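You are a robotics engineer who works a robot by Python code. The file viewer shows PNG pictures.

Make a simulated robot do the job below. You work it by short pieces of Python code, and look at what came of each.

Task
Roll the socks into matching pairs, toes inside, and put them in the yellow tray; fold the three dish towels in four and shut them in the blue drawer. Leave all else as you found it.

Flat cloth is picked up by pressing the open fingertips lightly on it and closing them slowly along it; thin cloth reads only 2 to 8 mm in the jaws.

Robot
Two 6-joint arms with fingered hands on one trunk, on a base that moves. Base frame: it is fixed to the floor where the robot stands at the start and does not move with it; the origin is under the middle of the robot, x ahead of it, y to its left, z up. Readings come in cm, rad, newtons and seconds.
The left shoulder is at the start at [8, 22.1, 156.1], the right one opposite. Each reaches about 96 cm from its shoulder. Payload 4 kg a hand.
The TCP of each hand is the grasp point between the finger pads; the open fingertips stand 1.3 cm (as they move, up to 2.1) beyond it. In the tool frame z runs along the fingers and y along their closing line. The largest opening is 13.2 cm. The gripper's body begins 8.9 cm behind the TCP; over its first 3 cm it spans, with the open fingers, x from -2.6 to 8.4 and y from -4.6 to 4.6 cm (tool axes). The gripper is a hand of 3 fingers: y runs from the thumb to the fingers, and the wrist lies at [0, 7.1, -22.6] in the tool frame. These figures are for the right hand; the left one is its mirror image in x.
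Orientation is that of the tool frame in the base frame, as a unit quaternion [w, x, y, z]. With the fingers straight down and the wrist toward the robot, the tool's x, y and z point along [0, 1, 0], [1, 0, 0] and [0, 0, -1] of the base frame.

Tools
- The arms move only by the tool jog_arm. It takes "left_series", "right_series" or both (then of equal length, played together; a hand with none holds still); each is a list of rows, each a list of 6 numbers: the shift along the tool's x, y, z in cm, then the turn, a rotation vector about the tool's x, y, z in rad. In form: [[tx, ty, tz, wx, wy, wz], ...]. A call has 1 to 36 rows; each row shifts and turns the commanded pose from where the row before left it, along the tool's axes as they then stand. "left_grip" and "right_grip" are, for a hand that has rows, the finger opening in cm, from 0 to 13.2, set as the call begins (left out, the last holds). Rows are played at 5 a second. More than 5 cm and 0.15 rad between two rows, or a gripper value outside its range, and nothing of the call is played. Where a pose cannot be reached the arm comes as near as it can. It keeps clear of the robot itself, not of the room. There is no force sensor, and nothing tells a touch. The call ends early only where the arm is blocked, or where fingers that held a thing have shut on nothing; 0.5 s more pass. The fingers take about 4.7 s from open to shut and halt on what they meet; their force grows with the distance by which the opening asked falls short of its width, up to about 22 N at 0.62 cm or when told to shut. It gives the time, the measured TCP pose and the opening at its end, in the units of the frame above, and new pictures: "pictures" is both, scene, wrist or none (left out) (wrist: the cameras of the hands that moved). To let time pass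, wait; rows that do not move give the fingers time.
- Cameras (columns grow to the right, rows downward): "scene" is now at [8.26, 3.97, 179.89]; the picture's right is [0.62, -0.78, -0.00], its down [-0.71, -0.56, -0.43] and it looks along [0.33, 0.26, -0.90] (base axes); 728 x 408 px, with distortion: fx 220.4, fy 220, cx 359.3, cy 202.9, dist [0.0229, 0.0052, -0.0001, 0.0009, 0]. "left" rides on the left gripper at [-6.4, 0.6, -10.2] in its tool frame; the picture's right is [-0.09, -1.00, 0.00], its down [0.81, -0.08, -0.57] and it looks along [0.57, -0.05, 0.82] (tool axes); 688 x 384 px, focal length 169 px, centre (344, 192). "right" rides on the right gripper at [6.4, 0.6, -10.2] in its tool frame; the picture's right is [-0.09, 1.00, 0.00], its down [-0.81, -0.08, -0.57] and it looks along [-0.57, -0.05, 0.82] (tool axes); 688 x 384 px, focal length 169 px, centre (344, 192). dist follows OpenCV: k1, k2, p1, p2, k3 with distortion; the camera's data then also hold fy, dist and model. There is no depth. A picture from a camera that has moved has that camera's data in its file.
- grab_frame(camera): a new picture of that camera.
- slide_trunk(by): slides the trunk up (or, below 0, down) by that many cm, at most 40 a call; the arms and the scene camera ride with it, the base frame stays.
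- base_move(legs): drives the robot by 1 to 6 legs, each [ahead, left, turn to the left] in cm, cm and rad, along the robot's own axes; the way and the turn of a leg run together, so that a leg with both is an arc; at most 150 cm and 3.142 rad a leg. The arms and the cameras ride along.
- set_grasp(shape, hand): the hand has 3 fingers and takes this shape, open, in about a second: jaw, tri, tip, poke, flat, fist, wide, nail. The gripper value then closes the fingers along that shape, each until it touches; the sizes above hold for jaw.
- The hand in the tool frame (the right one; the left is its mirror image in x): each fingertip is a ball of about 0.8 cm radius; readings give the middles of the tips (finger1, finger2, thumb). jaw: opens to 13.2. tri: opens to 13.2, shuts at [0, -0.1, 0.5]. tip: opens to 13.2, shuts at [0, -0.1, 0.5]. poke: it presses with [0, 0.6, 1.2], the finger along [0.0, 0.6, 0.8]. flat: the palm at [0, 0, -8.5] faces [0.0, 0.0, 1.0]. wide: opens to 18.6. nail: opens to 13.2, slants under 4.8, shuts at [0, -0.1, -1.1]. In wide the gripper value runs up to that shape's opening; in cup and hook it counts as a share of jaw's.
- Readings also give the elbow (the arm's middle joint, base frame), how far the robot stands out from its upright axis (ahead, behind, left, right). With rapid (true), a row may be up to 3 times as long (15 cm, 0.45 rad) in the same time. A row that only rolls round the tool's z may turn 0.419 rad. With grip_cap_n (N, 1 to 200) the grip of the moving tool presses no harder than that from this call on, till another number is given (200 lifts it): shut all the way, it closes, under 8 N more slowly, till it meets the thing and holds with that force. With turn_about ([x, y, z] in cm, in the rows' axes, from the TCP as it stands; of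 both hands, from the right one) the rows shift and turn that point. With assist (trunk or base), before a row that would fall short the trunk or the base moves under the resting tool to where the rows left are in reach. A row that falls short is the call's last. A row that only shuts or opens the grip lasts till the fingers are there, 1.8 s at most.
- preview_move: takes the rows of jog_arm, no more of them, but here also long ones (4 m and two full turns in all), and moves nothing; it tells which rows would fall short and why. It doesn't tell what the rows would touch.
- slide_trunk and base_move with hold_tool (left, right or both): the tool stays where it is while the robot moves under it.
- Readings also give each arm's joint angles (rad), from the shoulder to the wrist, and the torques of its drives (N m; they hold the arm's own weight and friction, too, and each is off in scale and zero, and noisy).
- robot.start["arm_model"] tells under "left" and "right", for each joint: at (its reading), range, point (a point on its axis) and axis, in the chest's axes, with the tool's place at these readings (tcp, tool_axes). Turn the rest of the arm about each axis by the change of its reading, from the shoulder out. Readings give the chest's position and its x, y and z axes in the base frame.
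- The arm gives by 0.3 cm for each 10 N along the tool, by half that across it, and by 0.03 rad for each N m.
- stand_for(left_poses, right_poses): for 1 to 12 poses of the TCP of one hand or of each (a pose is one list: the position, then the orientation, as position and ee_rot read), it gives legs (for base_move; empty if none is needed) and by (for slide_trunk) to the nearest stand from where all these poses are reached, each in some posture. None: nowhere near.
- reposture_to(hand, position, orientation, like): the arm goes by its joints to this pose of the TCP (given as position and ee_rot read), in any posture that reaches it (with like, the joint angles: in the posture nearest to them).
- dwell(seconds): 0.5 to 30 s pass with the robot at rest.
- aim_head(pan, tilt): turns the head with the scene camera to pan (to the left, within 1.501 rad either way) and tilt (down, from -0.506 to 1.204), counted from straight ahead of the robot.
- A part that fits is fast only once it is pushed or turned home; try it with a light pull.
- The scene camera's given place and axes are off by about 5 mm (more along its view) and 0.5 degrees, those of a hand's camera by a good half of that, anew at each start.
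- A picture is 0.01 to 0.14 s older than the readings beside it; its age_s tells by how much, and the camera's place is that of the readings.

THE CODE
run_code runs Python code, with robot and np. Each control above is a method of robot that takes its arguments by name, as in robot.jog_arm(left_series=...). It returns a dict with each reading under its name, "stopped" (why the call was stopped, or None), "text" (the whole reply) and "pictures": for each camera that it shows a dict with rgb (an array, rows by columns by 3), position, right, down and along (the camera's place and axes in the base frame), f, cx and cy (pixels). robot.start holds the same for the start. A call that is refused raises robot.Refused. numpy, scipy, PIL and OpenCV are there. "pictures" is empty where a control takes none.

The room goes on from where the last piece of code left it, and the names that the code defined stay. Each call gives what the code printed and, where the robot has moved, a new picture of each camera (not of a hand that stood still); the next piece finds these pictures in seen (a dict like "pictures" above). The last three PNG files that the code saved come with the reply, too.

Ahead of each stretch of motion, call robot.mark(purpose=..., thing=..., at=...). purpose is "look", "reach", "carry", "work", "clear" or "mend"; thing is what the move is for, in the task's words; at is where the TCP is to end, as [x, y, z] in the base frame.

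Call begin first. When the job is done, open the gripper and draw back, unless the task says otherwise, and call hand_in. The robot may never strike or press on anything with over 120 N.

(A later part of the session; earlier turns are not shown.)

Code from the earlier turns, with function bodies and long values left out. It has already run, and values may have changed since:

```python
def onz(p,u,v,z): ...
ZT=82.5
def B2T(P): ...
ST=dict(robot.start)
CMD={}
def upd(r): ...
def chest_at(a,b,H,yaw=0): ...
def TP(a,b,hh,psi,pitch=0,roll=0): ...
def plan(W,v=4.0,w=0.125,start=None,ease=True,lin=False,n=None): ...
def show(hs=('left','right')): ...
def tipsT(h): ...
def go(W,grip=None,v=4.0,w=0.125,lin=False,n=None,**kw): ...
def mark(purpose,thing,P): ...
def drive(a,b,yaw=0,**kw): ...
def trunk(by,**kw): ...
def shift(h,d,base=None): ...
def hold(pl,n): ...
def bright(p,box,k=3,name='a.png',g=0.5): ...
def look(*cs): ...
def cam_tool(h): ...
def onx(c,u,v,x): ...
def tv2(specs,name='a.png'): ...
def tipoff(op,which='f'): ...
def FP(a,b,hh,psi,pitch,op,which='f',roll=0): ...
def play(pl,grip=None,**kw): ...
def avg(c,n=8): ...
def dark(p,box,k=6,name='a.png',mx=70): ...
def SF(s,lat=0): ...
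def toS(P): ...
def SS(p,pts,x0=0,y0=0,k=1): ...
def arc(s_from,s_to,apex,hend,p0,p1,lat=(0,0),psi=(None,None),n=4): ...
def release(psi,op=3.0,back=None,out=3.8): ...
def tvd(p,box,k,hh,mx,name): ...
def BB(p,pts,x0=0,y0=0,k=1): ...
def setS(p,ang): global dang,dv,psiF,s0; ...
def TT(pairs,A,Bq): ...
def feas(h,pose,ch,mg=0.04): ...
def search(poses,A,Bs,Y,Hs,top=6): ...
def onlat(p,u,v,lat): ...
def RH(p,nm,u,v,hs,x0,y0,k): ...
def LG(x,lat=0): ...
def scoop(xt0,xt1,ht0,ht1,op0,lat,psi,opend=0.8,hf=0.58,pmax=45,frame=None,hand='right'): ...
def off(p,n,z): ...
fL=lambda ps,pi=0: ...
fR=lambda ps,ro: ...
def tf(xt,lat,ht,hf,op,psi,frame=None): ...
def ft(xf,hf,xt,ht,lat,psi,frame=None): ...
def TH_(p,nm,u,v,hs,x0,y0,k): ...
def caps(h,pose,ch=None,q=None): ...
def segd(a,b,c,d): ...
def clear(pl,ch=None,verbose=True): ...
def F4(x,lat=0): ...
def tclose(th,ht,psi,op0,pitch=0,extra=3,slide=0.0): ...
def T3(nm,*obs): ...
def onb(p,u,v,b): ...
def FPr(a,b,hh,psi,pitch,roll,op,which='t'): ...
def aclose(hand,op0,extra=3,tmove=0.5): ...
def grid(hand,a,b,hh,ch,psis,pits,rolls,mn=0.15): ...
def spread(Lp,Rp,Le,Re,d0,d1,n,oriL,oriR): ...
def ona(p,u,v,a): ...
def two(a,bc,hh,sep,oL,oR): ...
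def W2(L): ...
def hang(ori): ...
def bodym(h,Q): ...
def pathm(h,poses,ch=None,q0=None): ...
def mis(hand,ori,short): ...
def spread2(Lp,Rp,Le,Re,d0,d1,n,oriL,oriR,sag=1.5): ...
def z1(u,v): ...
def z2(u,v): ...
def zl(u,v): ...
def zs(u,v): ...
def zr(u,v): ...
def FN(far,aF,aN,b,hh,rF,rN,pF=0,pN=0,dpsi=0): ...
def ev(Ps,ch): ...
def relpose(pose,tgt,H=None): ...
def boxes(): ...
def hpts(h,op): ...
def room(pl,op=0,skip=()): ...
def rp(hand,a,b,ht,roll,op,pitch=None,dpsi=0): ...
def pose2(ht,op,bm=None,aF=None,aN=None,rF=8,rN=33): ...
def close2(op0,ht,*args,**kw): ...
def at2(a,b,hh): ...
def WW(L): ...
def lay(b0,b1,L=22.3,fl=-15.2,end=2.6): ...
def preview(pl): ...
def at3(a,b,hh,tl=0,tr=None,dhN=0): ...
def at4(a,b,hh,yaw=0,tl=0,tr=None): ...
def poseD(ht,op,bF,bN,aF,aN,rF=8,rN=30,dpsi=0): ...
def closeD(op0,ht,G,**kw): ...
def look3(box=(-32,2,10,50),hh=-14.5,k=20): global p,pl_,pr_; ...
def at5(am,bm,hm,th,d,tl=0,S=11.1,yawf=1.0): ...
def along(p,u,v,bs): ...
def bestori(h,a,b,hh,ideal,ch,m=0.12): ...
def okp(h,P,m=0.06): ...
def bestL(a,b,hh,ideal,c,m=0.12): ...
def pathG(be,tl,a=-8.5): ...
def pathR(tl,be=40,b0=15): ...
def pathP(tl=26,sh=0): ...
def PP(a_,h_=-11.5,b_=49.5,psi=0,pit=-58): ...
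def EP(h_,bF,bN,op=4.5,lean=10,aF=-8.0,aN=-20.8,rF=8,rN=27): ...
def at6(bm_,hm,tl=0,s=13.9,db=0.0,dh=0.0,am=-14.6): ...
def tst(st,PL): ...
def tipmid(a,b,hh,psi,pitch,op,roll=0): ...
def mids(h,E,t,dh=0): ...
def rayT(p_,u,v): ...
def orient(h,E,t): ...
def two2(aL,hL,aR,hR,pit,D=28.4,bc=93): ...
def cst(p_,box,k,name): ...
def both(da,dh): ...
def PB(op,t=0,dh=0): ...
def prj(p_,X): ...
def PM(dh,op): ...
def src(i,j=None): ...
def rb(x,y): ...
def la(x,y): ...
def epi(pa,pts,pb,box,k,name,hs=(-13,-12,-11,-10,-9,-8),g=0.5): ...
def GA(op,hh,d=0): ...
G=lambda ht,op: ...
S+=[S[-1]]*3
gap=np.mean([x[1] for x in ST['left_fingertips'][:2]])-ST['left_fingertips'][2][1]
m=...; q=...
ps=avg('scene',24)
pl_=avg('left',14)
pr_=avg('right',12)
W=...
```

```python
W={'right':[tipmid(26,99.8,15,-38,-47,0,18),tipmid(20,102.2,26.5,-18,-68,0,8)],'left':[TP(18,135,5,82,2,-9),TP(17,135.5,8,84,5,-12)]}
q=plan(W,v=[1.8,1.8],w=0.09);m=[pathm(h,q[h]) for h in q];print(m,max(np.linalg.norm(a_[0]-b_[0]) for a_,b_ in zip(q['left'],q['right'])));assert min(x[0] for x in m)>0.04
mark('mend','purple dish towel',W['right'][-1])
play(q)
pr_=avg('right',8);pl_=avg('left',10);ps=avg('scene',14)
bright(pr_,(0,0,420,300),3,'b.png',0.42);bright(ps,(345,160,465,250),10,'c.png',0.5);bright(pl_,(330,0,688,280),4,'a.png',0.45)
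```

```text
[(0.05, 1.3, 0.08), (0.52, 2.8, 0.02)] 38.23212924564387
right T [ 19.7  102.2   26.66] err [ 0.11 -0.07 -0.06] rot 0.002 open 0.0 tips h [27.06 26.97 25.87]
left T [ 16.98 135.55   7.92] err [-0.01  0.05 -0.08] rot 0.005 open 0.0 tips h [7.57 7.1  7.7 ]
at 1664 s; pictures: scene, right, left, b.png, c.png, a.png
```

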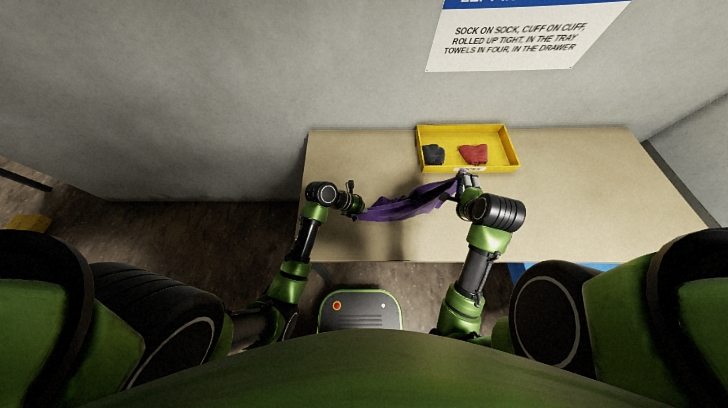

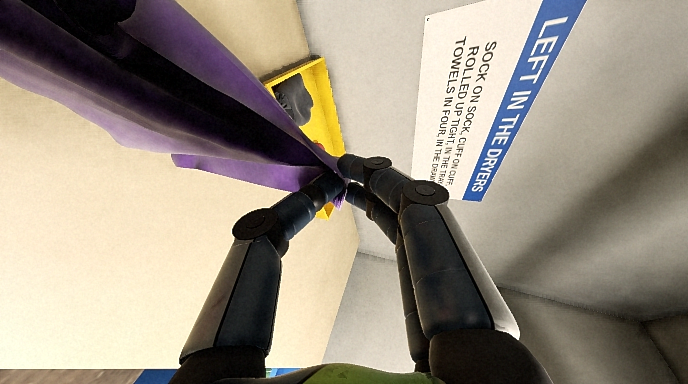

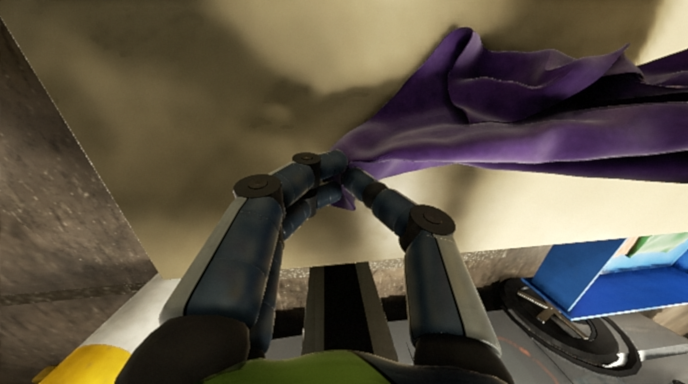

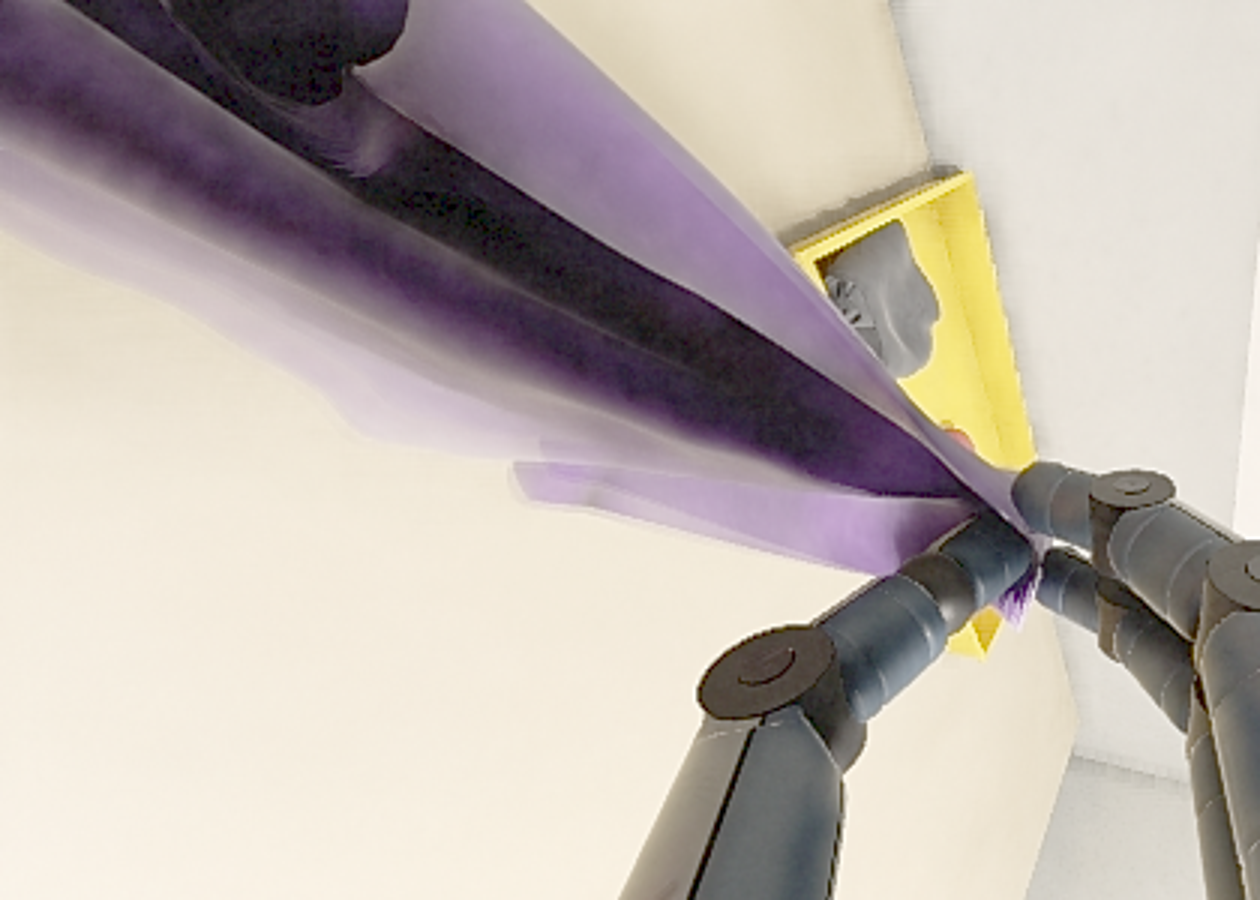

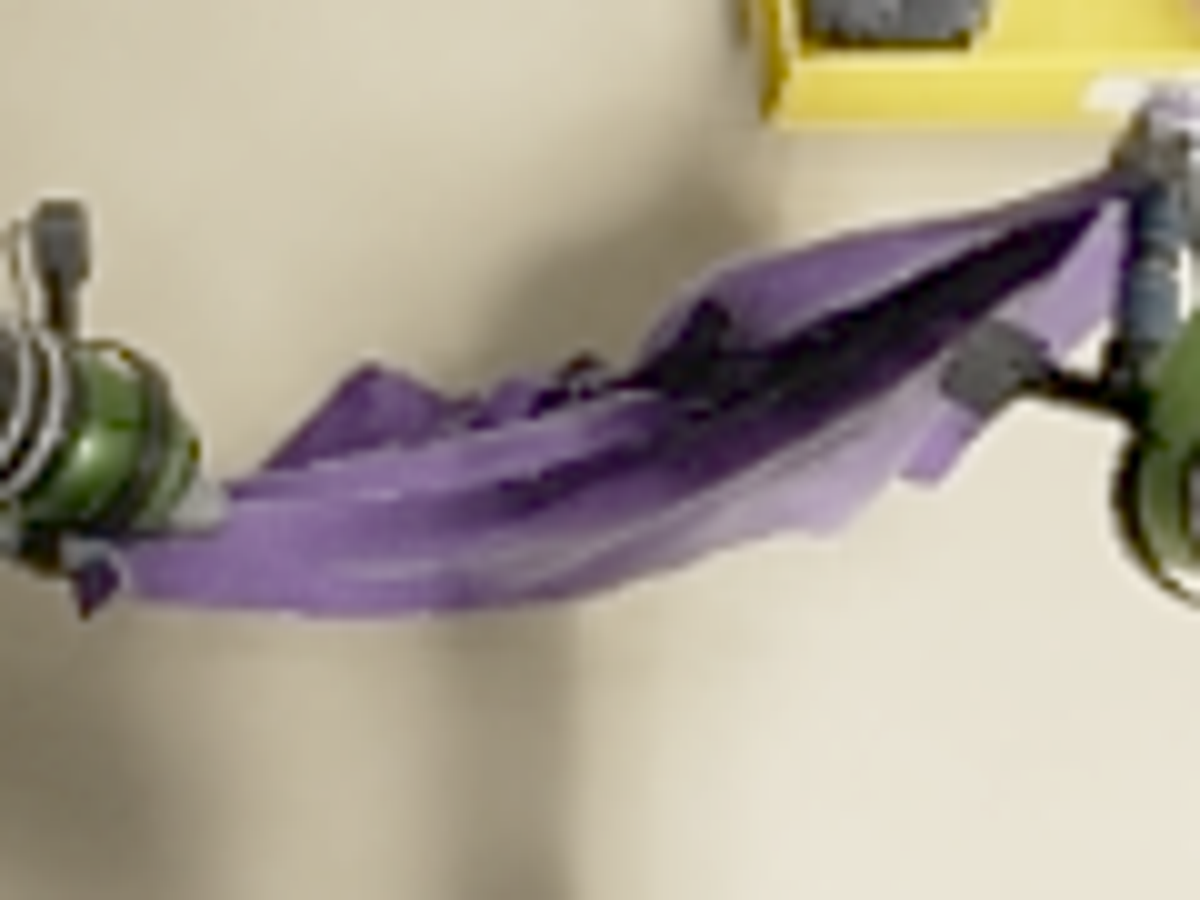

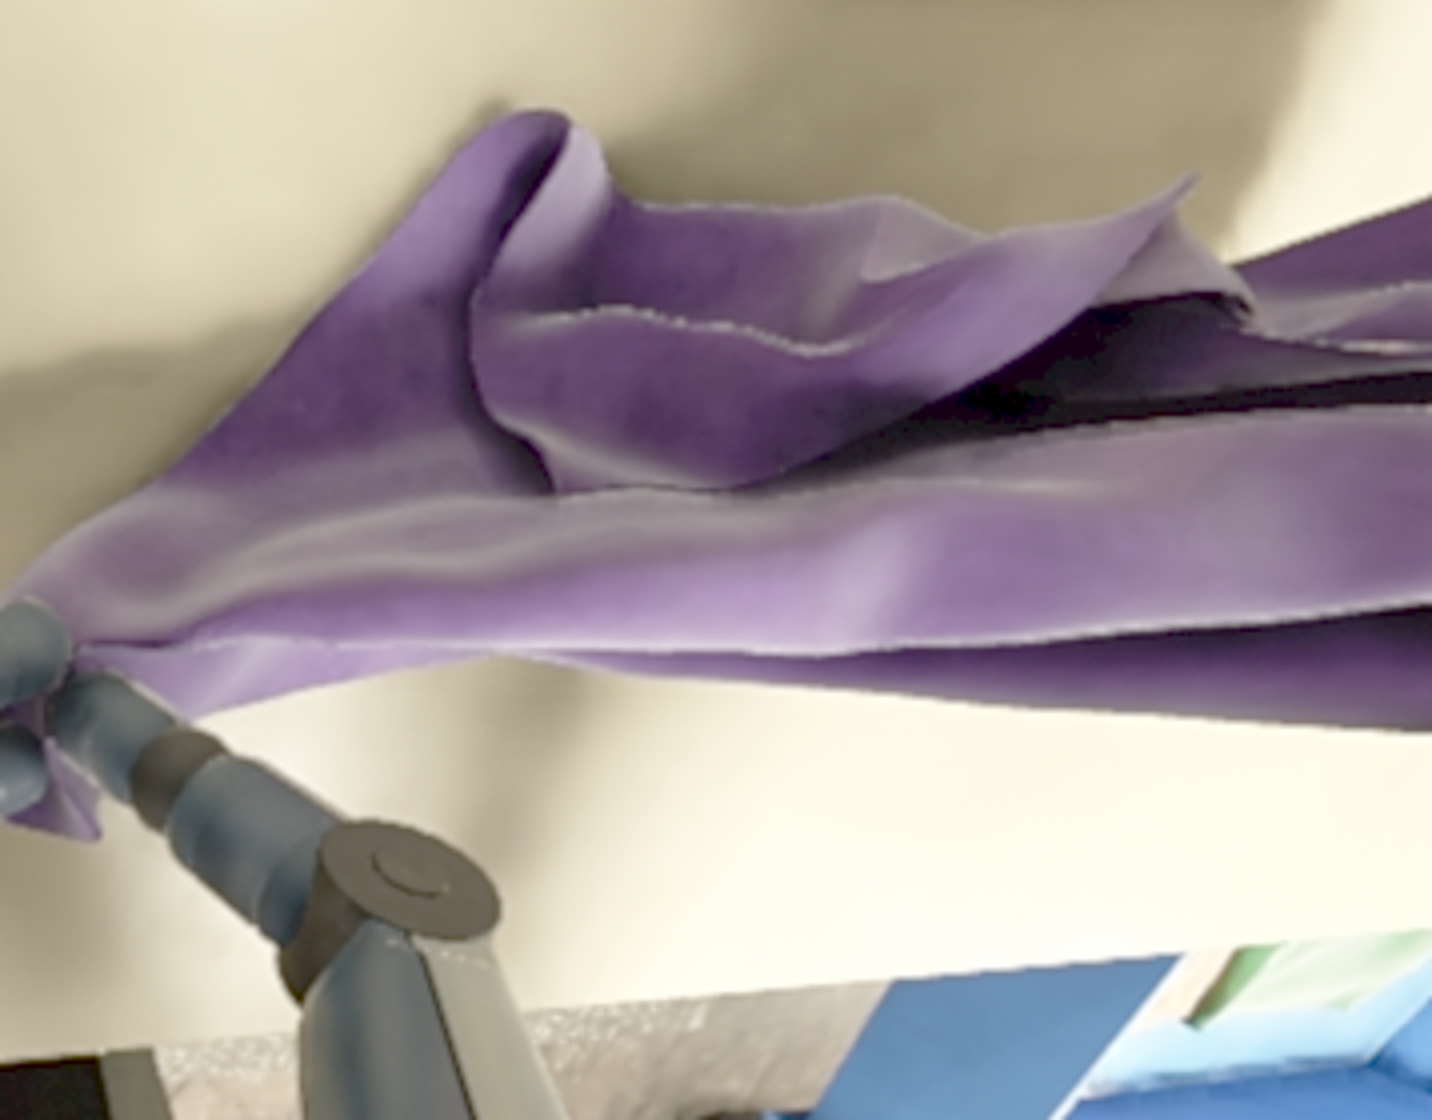

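```python
upd(robot.dwell(seconds=1.0))
pr_=avg('right',5);ps=avg('scene',14)
bright(pr_,(60,80,350,230),5,'b.png',0.6);bright(ps,(400,168,465,225),18,'c.png',0.5)
T3('end a',(pr_,172,154.5),(ps,435.5,207.5));T3('end b',(pr_,175,167),(ps,439,208.5));T3('lobe',(pr_,120,145),(ps,428.5,213))
```

```text
end a [ 19.7 103.8   6.5] [0.33 0.33]
end b [ 18.8 102.8   7.2] [0.3 0.3]
lobe [ 17.6 106.4   5.5] [0.14 0.14]
at 1666 s; pictures: scene, b.png, c.png
```

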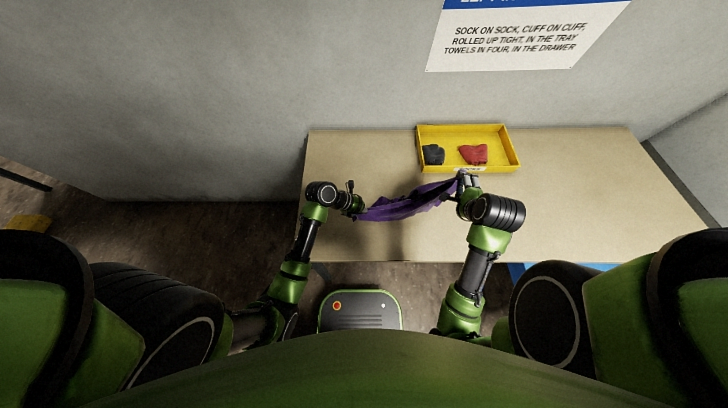

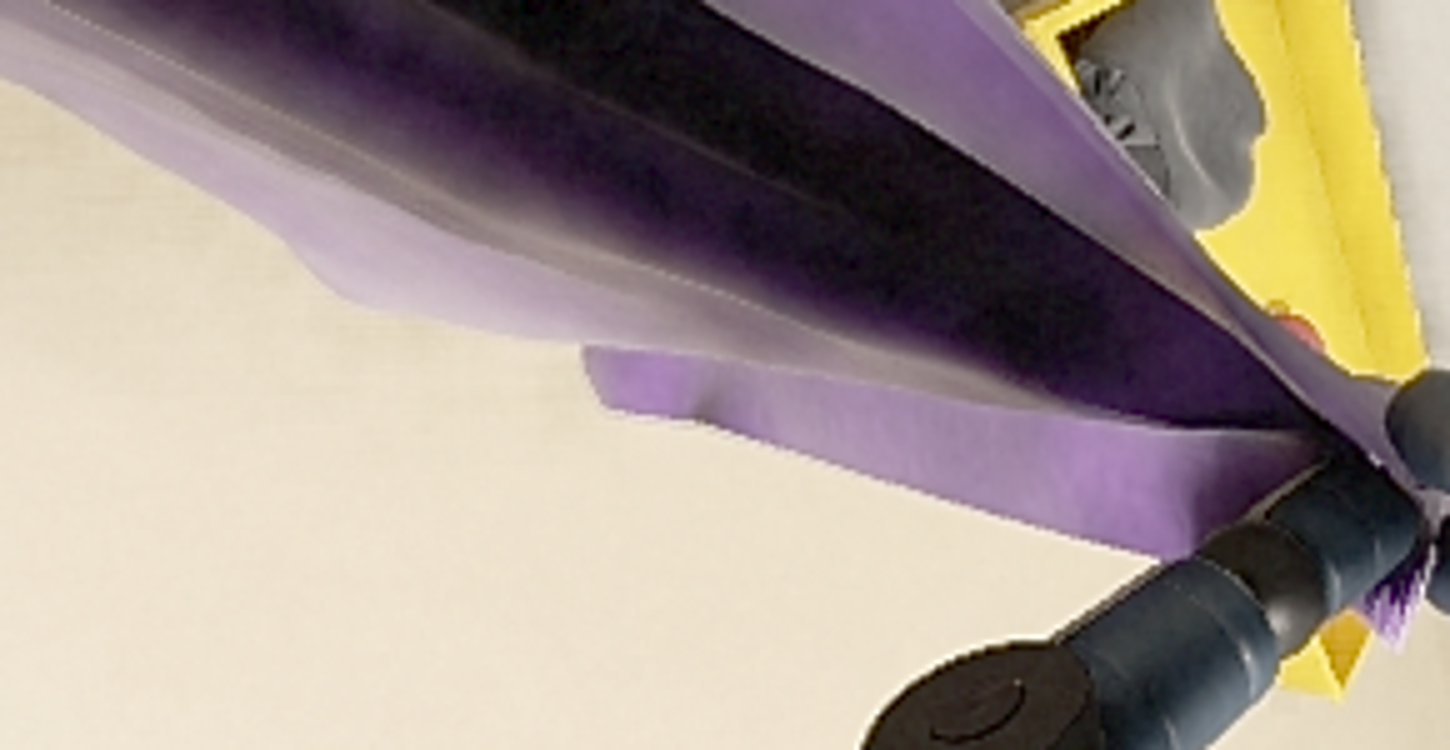

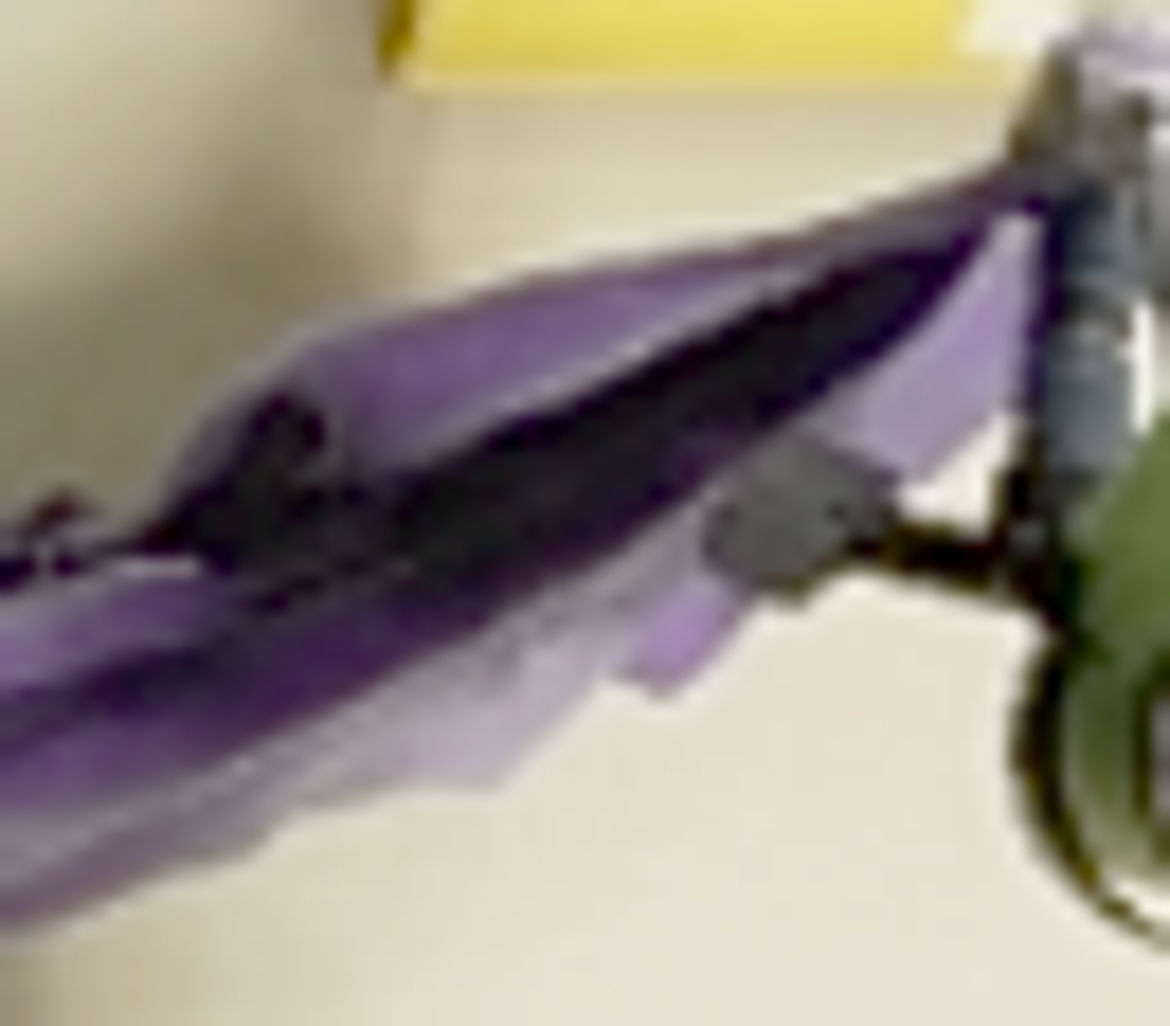

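```python
def RL(a,b,hh,ps_,pi_,ro=0): return tipmid(a,b,hh,ps_,pi_,0,ro)
KR=[RL(14,98.5,25.5,-16,-56,4),RL(12,97.3,23,-16,-52,4),RL(14.5,97.2,19,-16,-50,4),RL(22.5,97.8,14,-18,-46,4),RL(30,99,8,-22,-42,4),RL(34,100.5,4,-26,-38,4)]
KL=[TP(15,136,15,84,7,-14),TP(14,136,18,84,8,-15),TP(14.5,136,14.5,84,7,-13),TP(15.5,136,10.5,83,5,-10),TP(16.5,136,6.5,82,2,-8),TP(17,136,4,82,0,-6)]
print([round(float(np.linalg.norm(a_[0]-b_[0])),1) for a_,b_ in zip(KL,KR)])
for st in [(-30,119,156.1),(-33,119,156.1),(-33,119,150),(-30,122,156.1),(-36,119,150)]:
    c=chest_at(*st,0);print(st,[round(float(feas('right',P,c)),2) for P in [CMD['right']]+KR],[round(float(feas('left',P,c)),2) for P in [CMD['left']]+KL])
```

```text
[39.0, 39.1, 39.0, 38.9, 39.3, 39.2]
(-30, 119, 156.1) [0.41, 0.27, 0.29, 0.43, 0.33, 0.59, 0.48] [0.37, 0.29, 0.27, 0.29, 0.32, 0.47, 0.53]
(-33, 119, 156.1) [0.47, 0.33, 0.35, 0.39, 0.37, 0.62, 0.29] [0.51, 0.35, 0.32, 0.34, 0.41, 0.49, 0.54]
(-33, 119, 150) [0.32, 0.19, 0.18, 0.25, 0.29, 0.43, 0.55] [0.39, 0.25, 0.2, 0.25, 0.29, 0.35, 0.4]
(-30, 122, 156.1) [0.39, 0.27, 0.29, 0.3, 0.33, 0.59, 0.5] [0.35, 0.3, 0.29, 0.3, 0.31, 0.49, 0.58]
(-36, 119, 150) [0.37, 0.17, 0.17, 0.23, 0.3, 0.46, 0.44] [0.4, 0.27, 0.22, 0.26, 0.3, 0.37, 0.41]
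at 1666 s; pictures: none, as the robot has not moved
```

```python
mark('mend','purple dish towel',KR[-1])
r=trunk(12.7,hold_tool='both');r=drive(-30,119,0,hold_tool='both');print(r['stopped']);show()
q=plan({'left':KL[:2],'right':KR[:2]},v=[1.6,1.2],w=0.08);m=[pathm(h,q[h]) for h in q];print(m,max(np.linalg.norm(a_[0]-b_[0]) for a_,b_ in zip(q['left'],q['right'])));assert min(x[0] for x in m)>0.04
play(q)
pr_=avg('right',5);ps=avg('scene',10);pl_=avg('left',6)
bright(pr_,(0,30,400,290),3,'b.png',0.55);bright(ps,(300,175,440,260),9,'c.png',0.5);bright(pl_,(320,20,688,280),4,'a.png',0.45)
```

```text
chest [39.77, 124.45, 151.74]
base [-29.67 119.14   0.  ]
None
left T [ 16.95 135.6    7.94] err [0. 0. 0.] rot 0.000 open 0.0 tips h [7.59 7.13 7.72]
right T [ 19.69 102.35  26.74] err [0. 0. 0.] rot 0.000 open 0.0 tips h [27.14 27.04 25.95]
[(0.23, 2.8, 0.06), (0.16, 4.8, 0.05)] 39.07350984351994
left T [ 14.05 135.95  17.99] err [ 0.05 -0.06 -0.01] rot 0.008 open 0.0 tips h [17.67 17.1  17.82]
right T [11.67 97.34 23.3 ] err [ 0.   -0.02 -0.03] rot 0.004 open 0.0 tips h [23.45 23.34 22.49]
at 1675 s; pictures: scene, right, left, b.png, c.png, a.png
```

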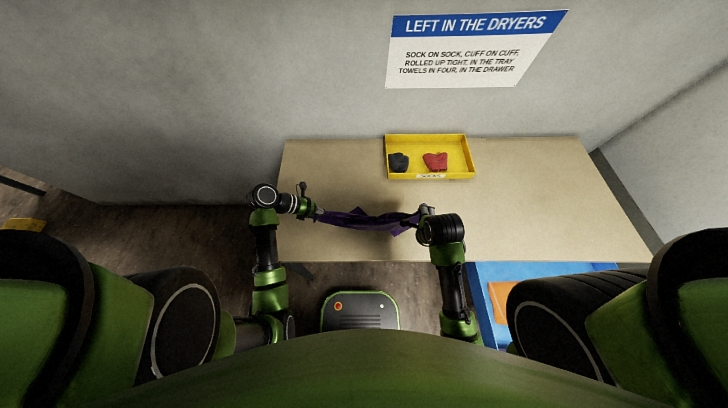

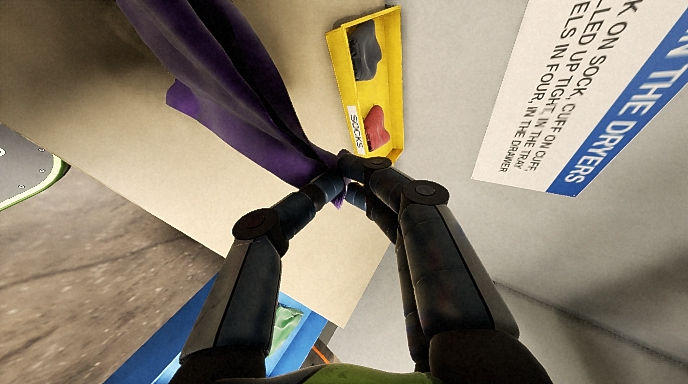

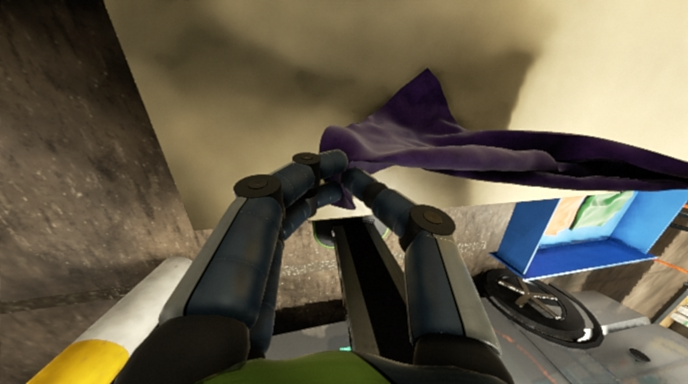

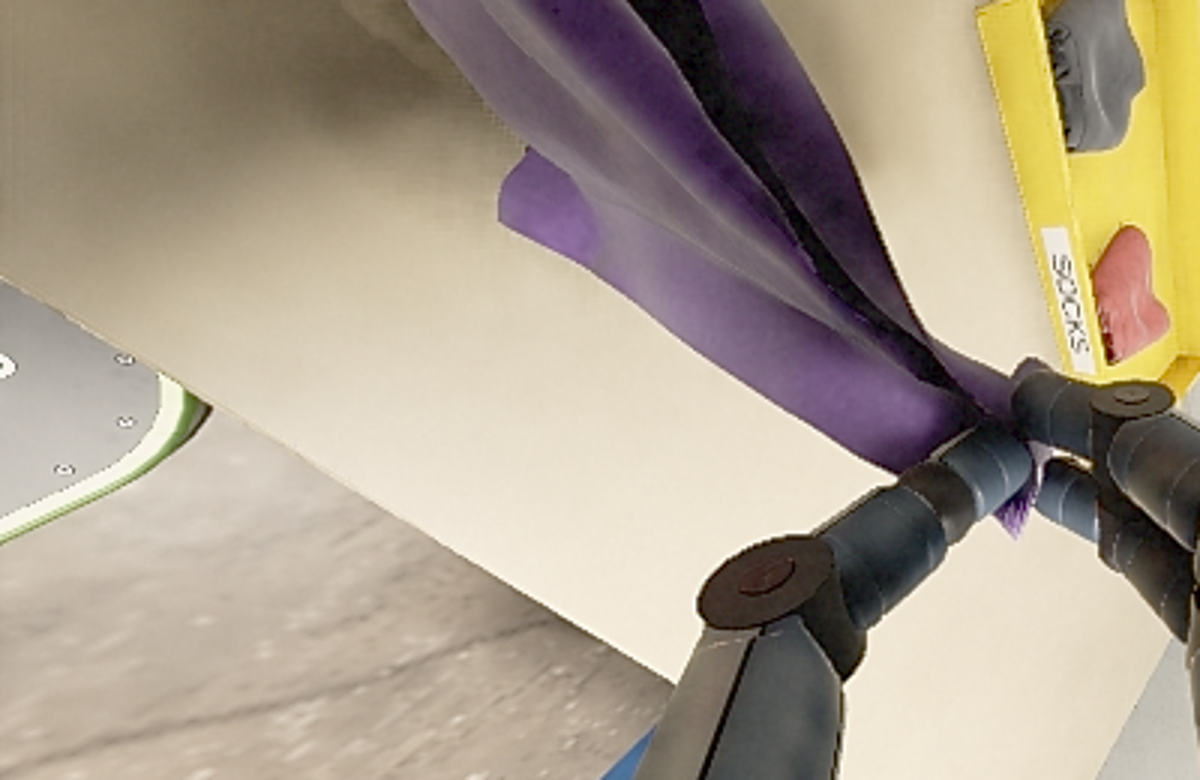

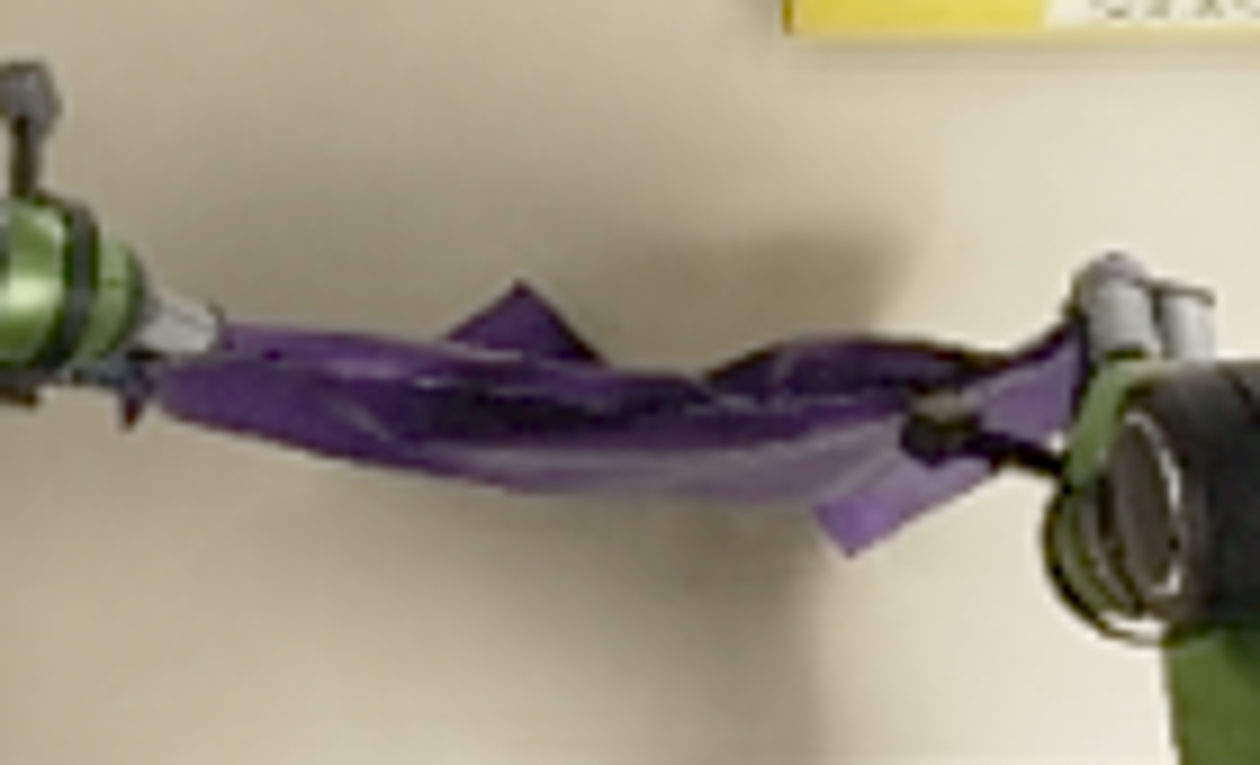

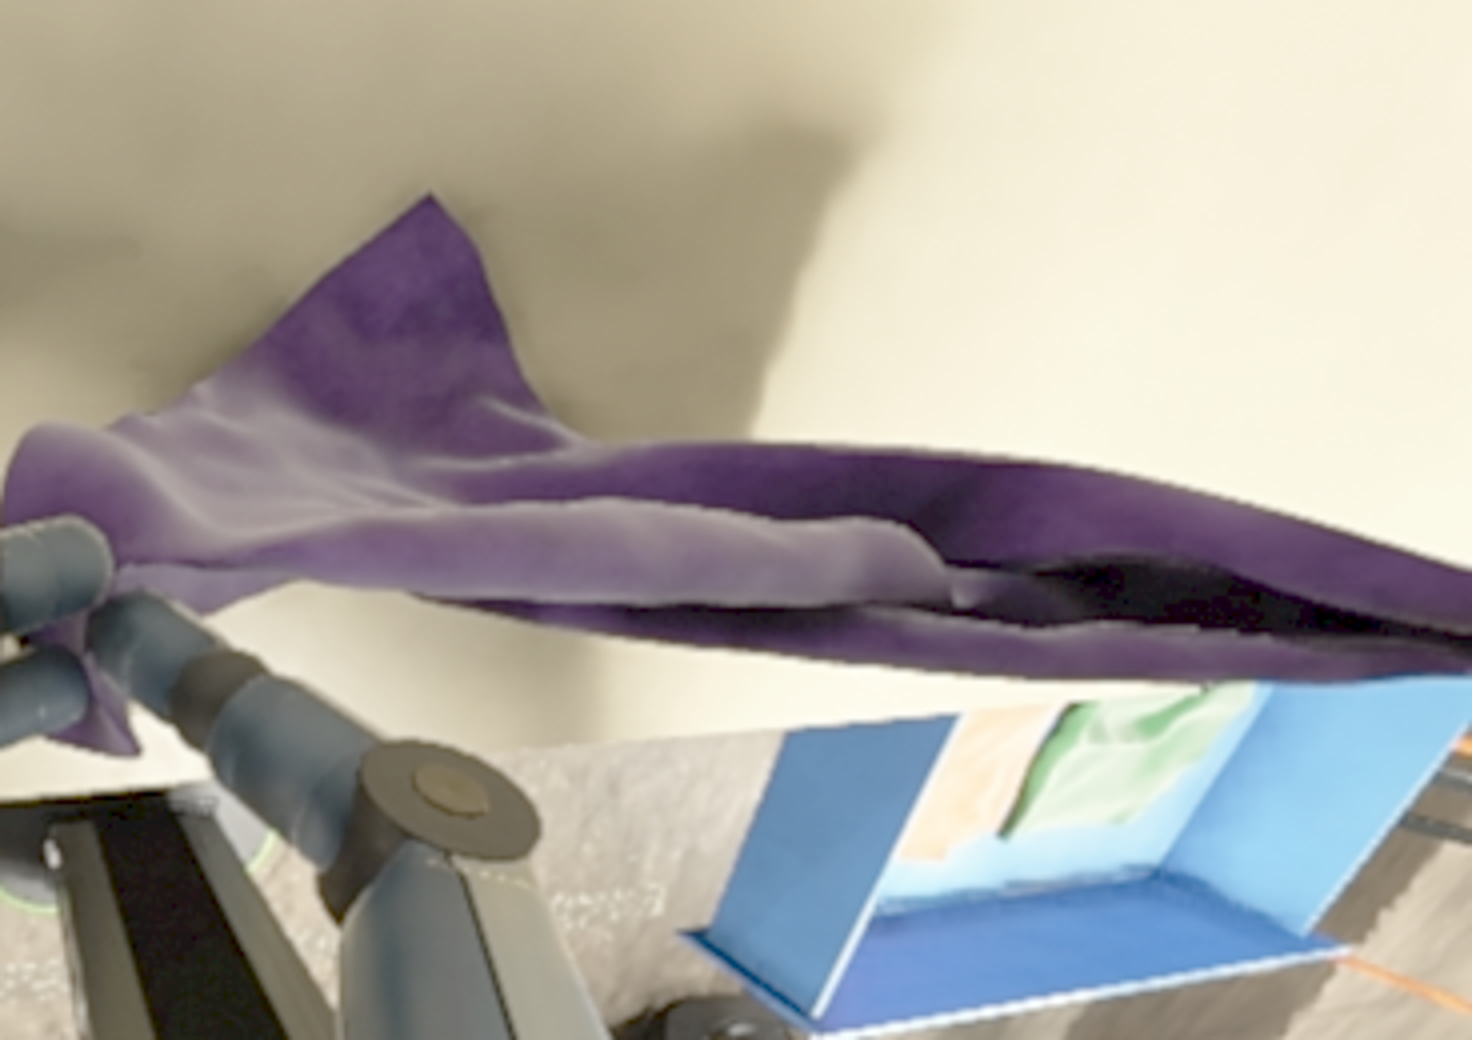

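```python
T3('corner',(pr_,166.3,103.3),(ps,394.6,236.8))
KR2=[RL(14,97.2,19.3,-16,-51,4),RL(21.5,97.6,14,-18,-46,4),RL(29,98.8,8.5,-22,-42,4),RL(33.5,100.2,4.2,-26,-38,4)]
KL2=[TP(14.5,136,14.5,84,7,-13),TP(15.5,136,10.5,83,5,-10),TP(16.5,136,6.5,82,2,-8),TP(17.5,136,4,82,0,-6)]
q=plan({'left':KL2,'right':KR2},v=[1.3,1.7,1.7,1.3],w=0.08);m=[pathm(h,q[h]) for h in q];print(m,max(np.linalg.norm(a_[0]-b_[0]) for a_,b_ in zip(q['left'],q['right'])));assert min(x[0] for x in m)>0.04
play(q)
pr_=avg('right',5);ps=avg('scene',12);pl_=avg('left',6)
bright(pr_,(0,0,400,384),2,'b.png',0.5);tv2([(ps,(4,44,90,144),20,0.5,0.5)],'c.png');bright(pl_,(320,20,688,280),3,'a.png',0.45)
```

```text
corner [  9.4 104.2   3.4] [0.27 0.27]
[(0.23, 2.8, 0.03), (0.2, 3.2, 0.07)] 39.18424887431679
left T [ 17.6  135.98   3.98] err [ 0.09 -0.03 -0.02] rot 0.004 open 0.0 tips h [3.55 3.33 3.69]
right T [ 33.29 100.22   4.63] err [ 0.02 -0.06  0.03] rot 0.005 open 0.0 tips h [4.58 4.43 3.85]
at 1680 s; pictures: scene, right, left, b.png, c.png, a.png
```

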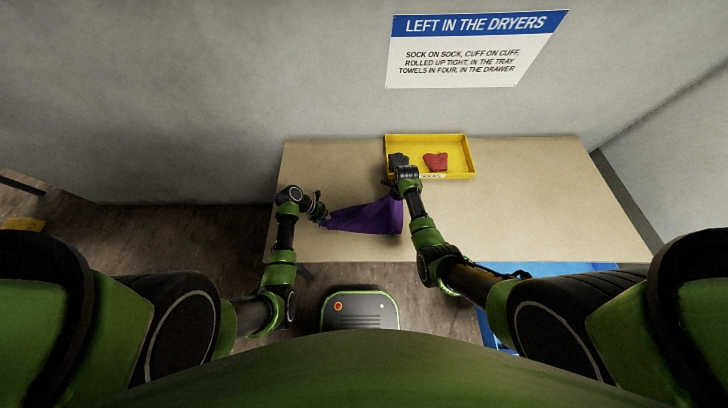

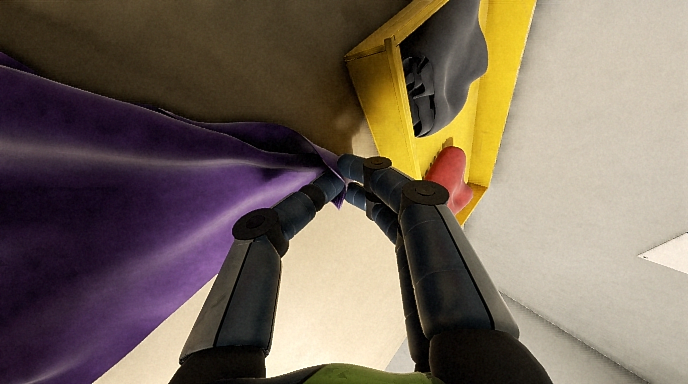

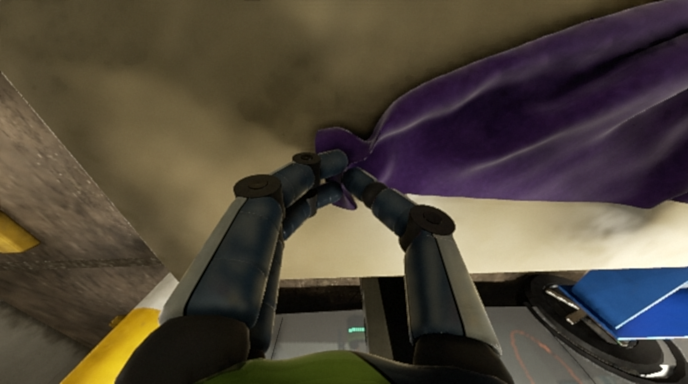

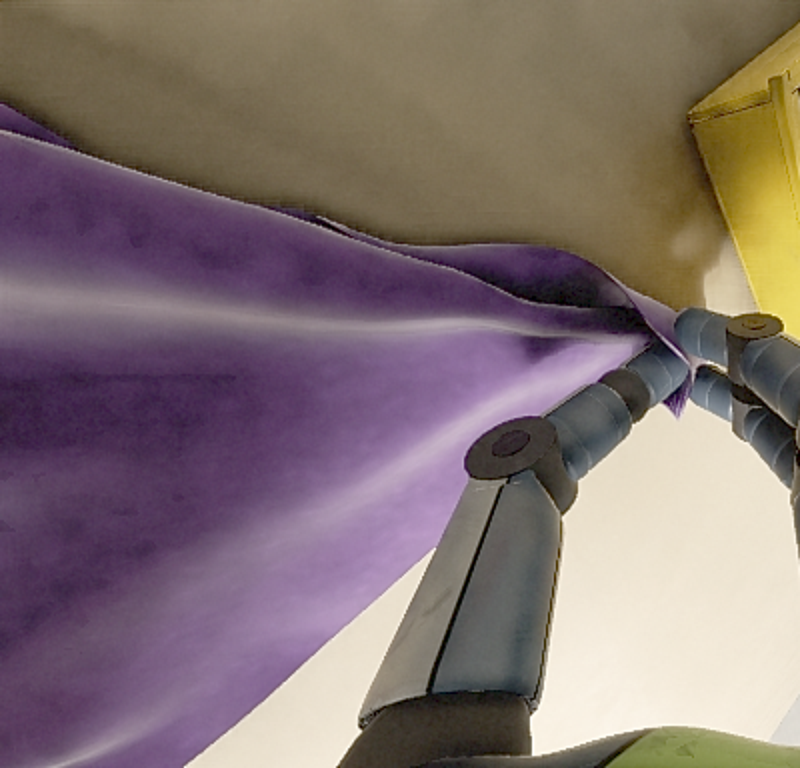

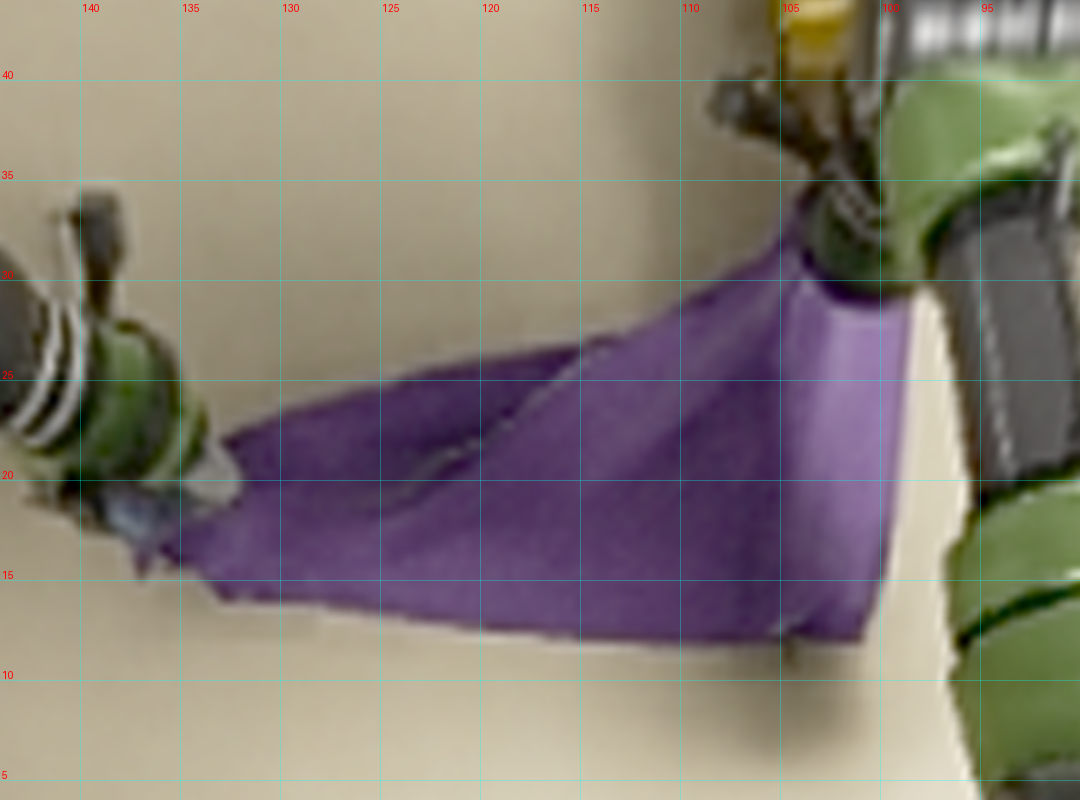

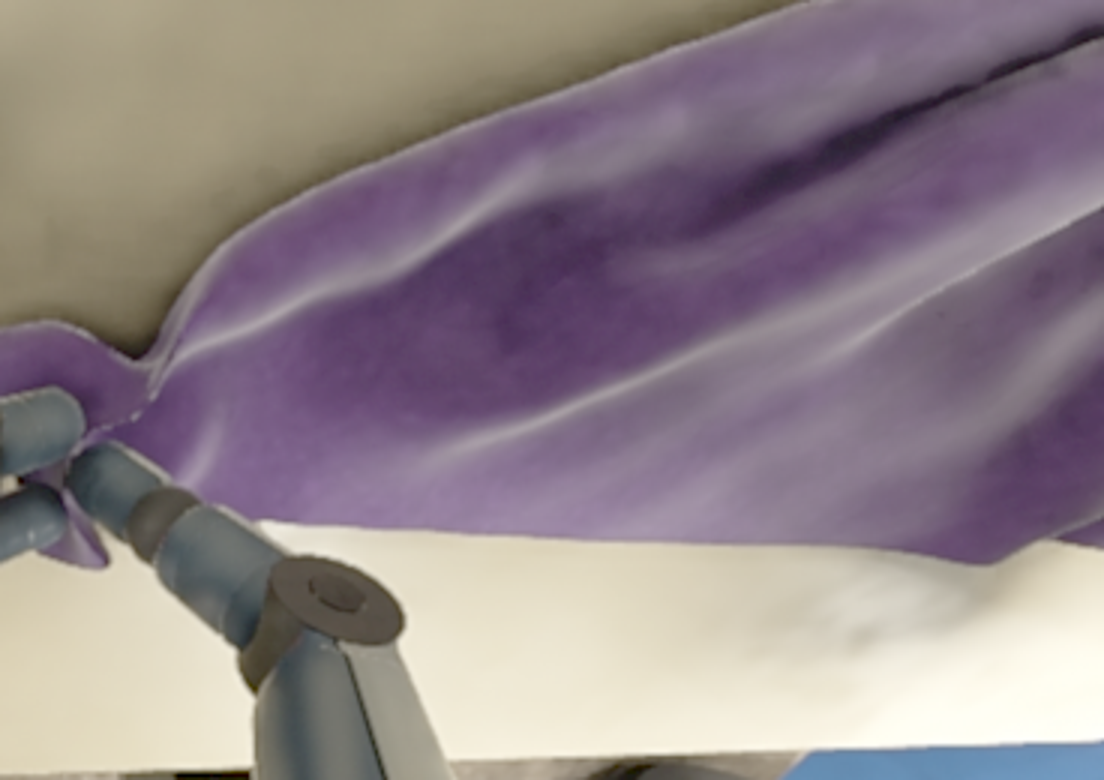

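```python
preR=rp('right',14.6,103.5,7,6,2.4,dpsi=8)
mark('mend','purple dish towel',rp('right',14.6,104,0.25,6,2.4,dpsi=8))
play(plan({'right':[tipmid(33.2,99.8,4.9,-26,-38,2.4,4)]},n=5,ease=False),grip={'right':2.6})
W=[tipmid(32,99,9,-30,-36,2.6,6),TP(24,100.5,12,-54,-20,8),preR]
q=plan({'right':W},v=[1.6,2.6,2.2],w=0.12);m=pathm('right',q['right']);print(m);assert m[0]>0.04
play(q,grip={'right':2.4})
pr_=avg('right',8);ps=avg('scene',10)
bright(pr_,(180,20,460,260),4,'b.png',0.45);tv2([(pr_,(6,28,94,116),34,0,0.45),(ps,(4,44,90,144),14,0.5,0.5)],'c.png')
```

```text
right T [33.02 99.9   5.31] err [0.07 0.01 0.01] rot 0.005 open 2.63 tips h [6.31 6.13 3.62]
(0.16, 3.3, 0.12)
right T [ 14.53 103.37   7.59] err [-0.04 -0.08  0.05] rot 0.002 open 2.42 tips h [7.23 7.04 7.1 ]
at 1684 s; pictures: scene, right, b.png, c.png
```

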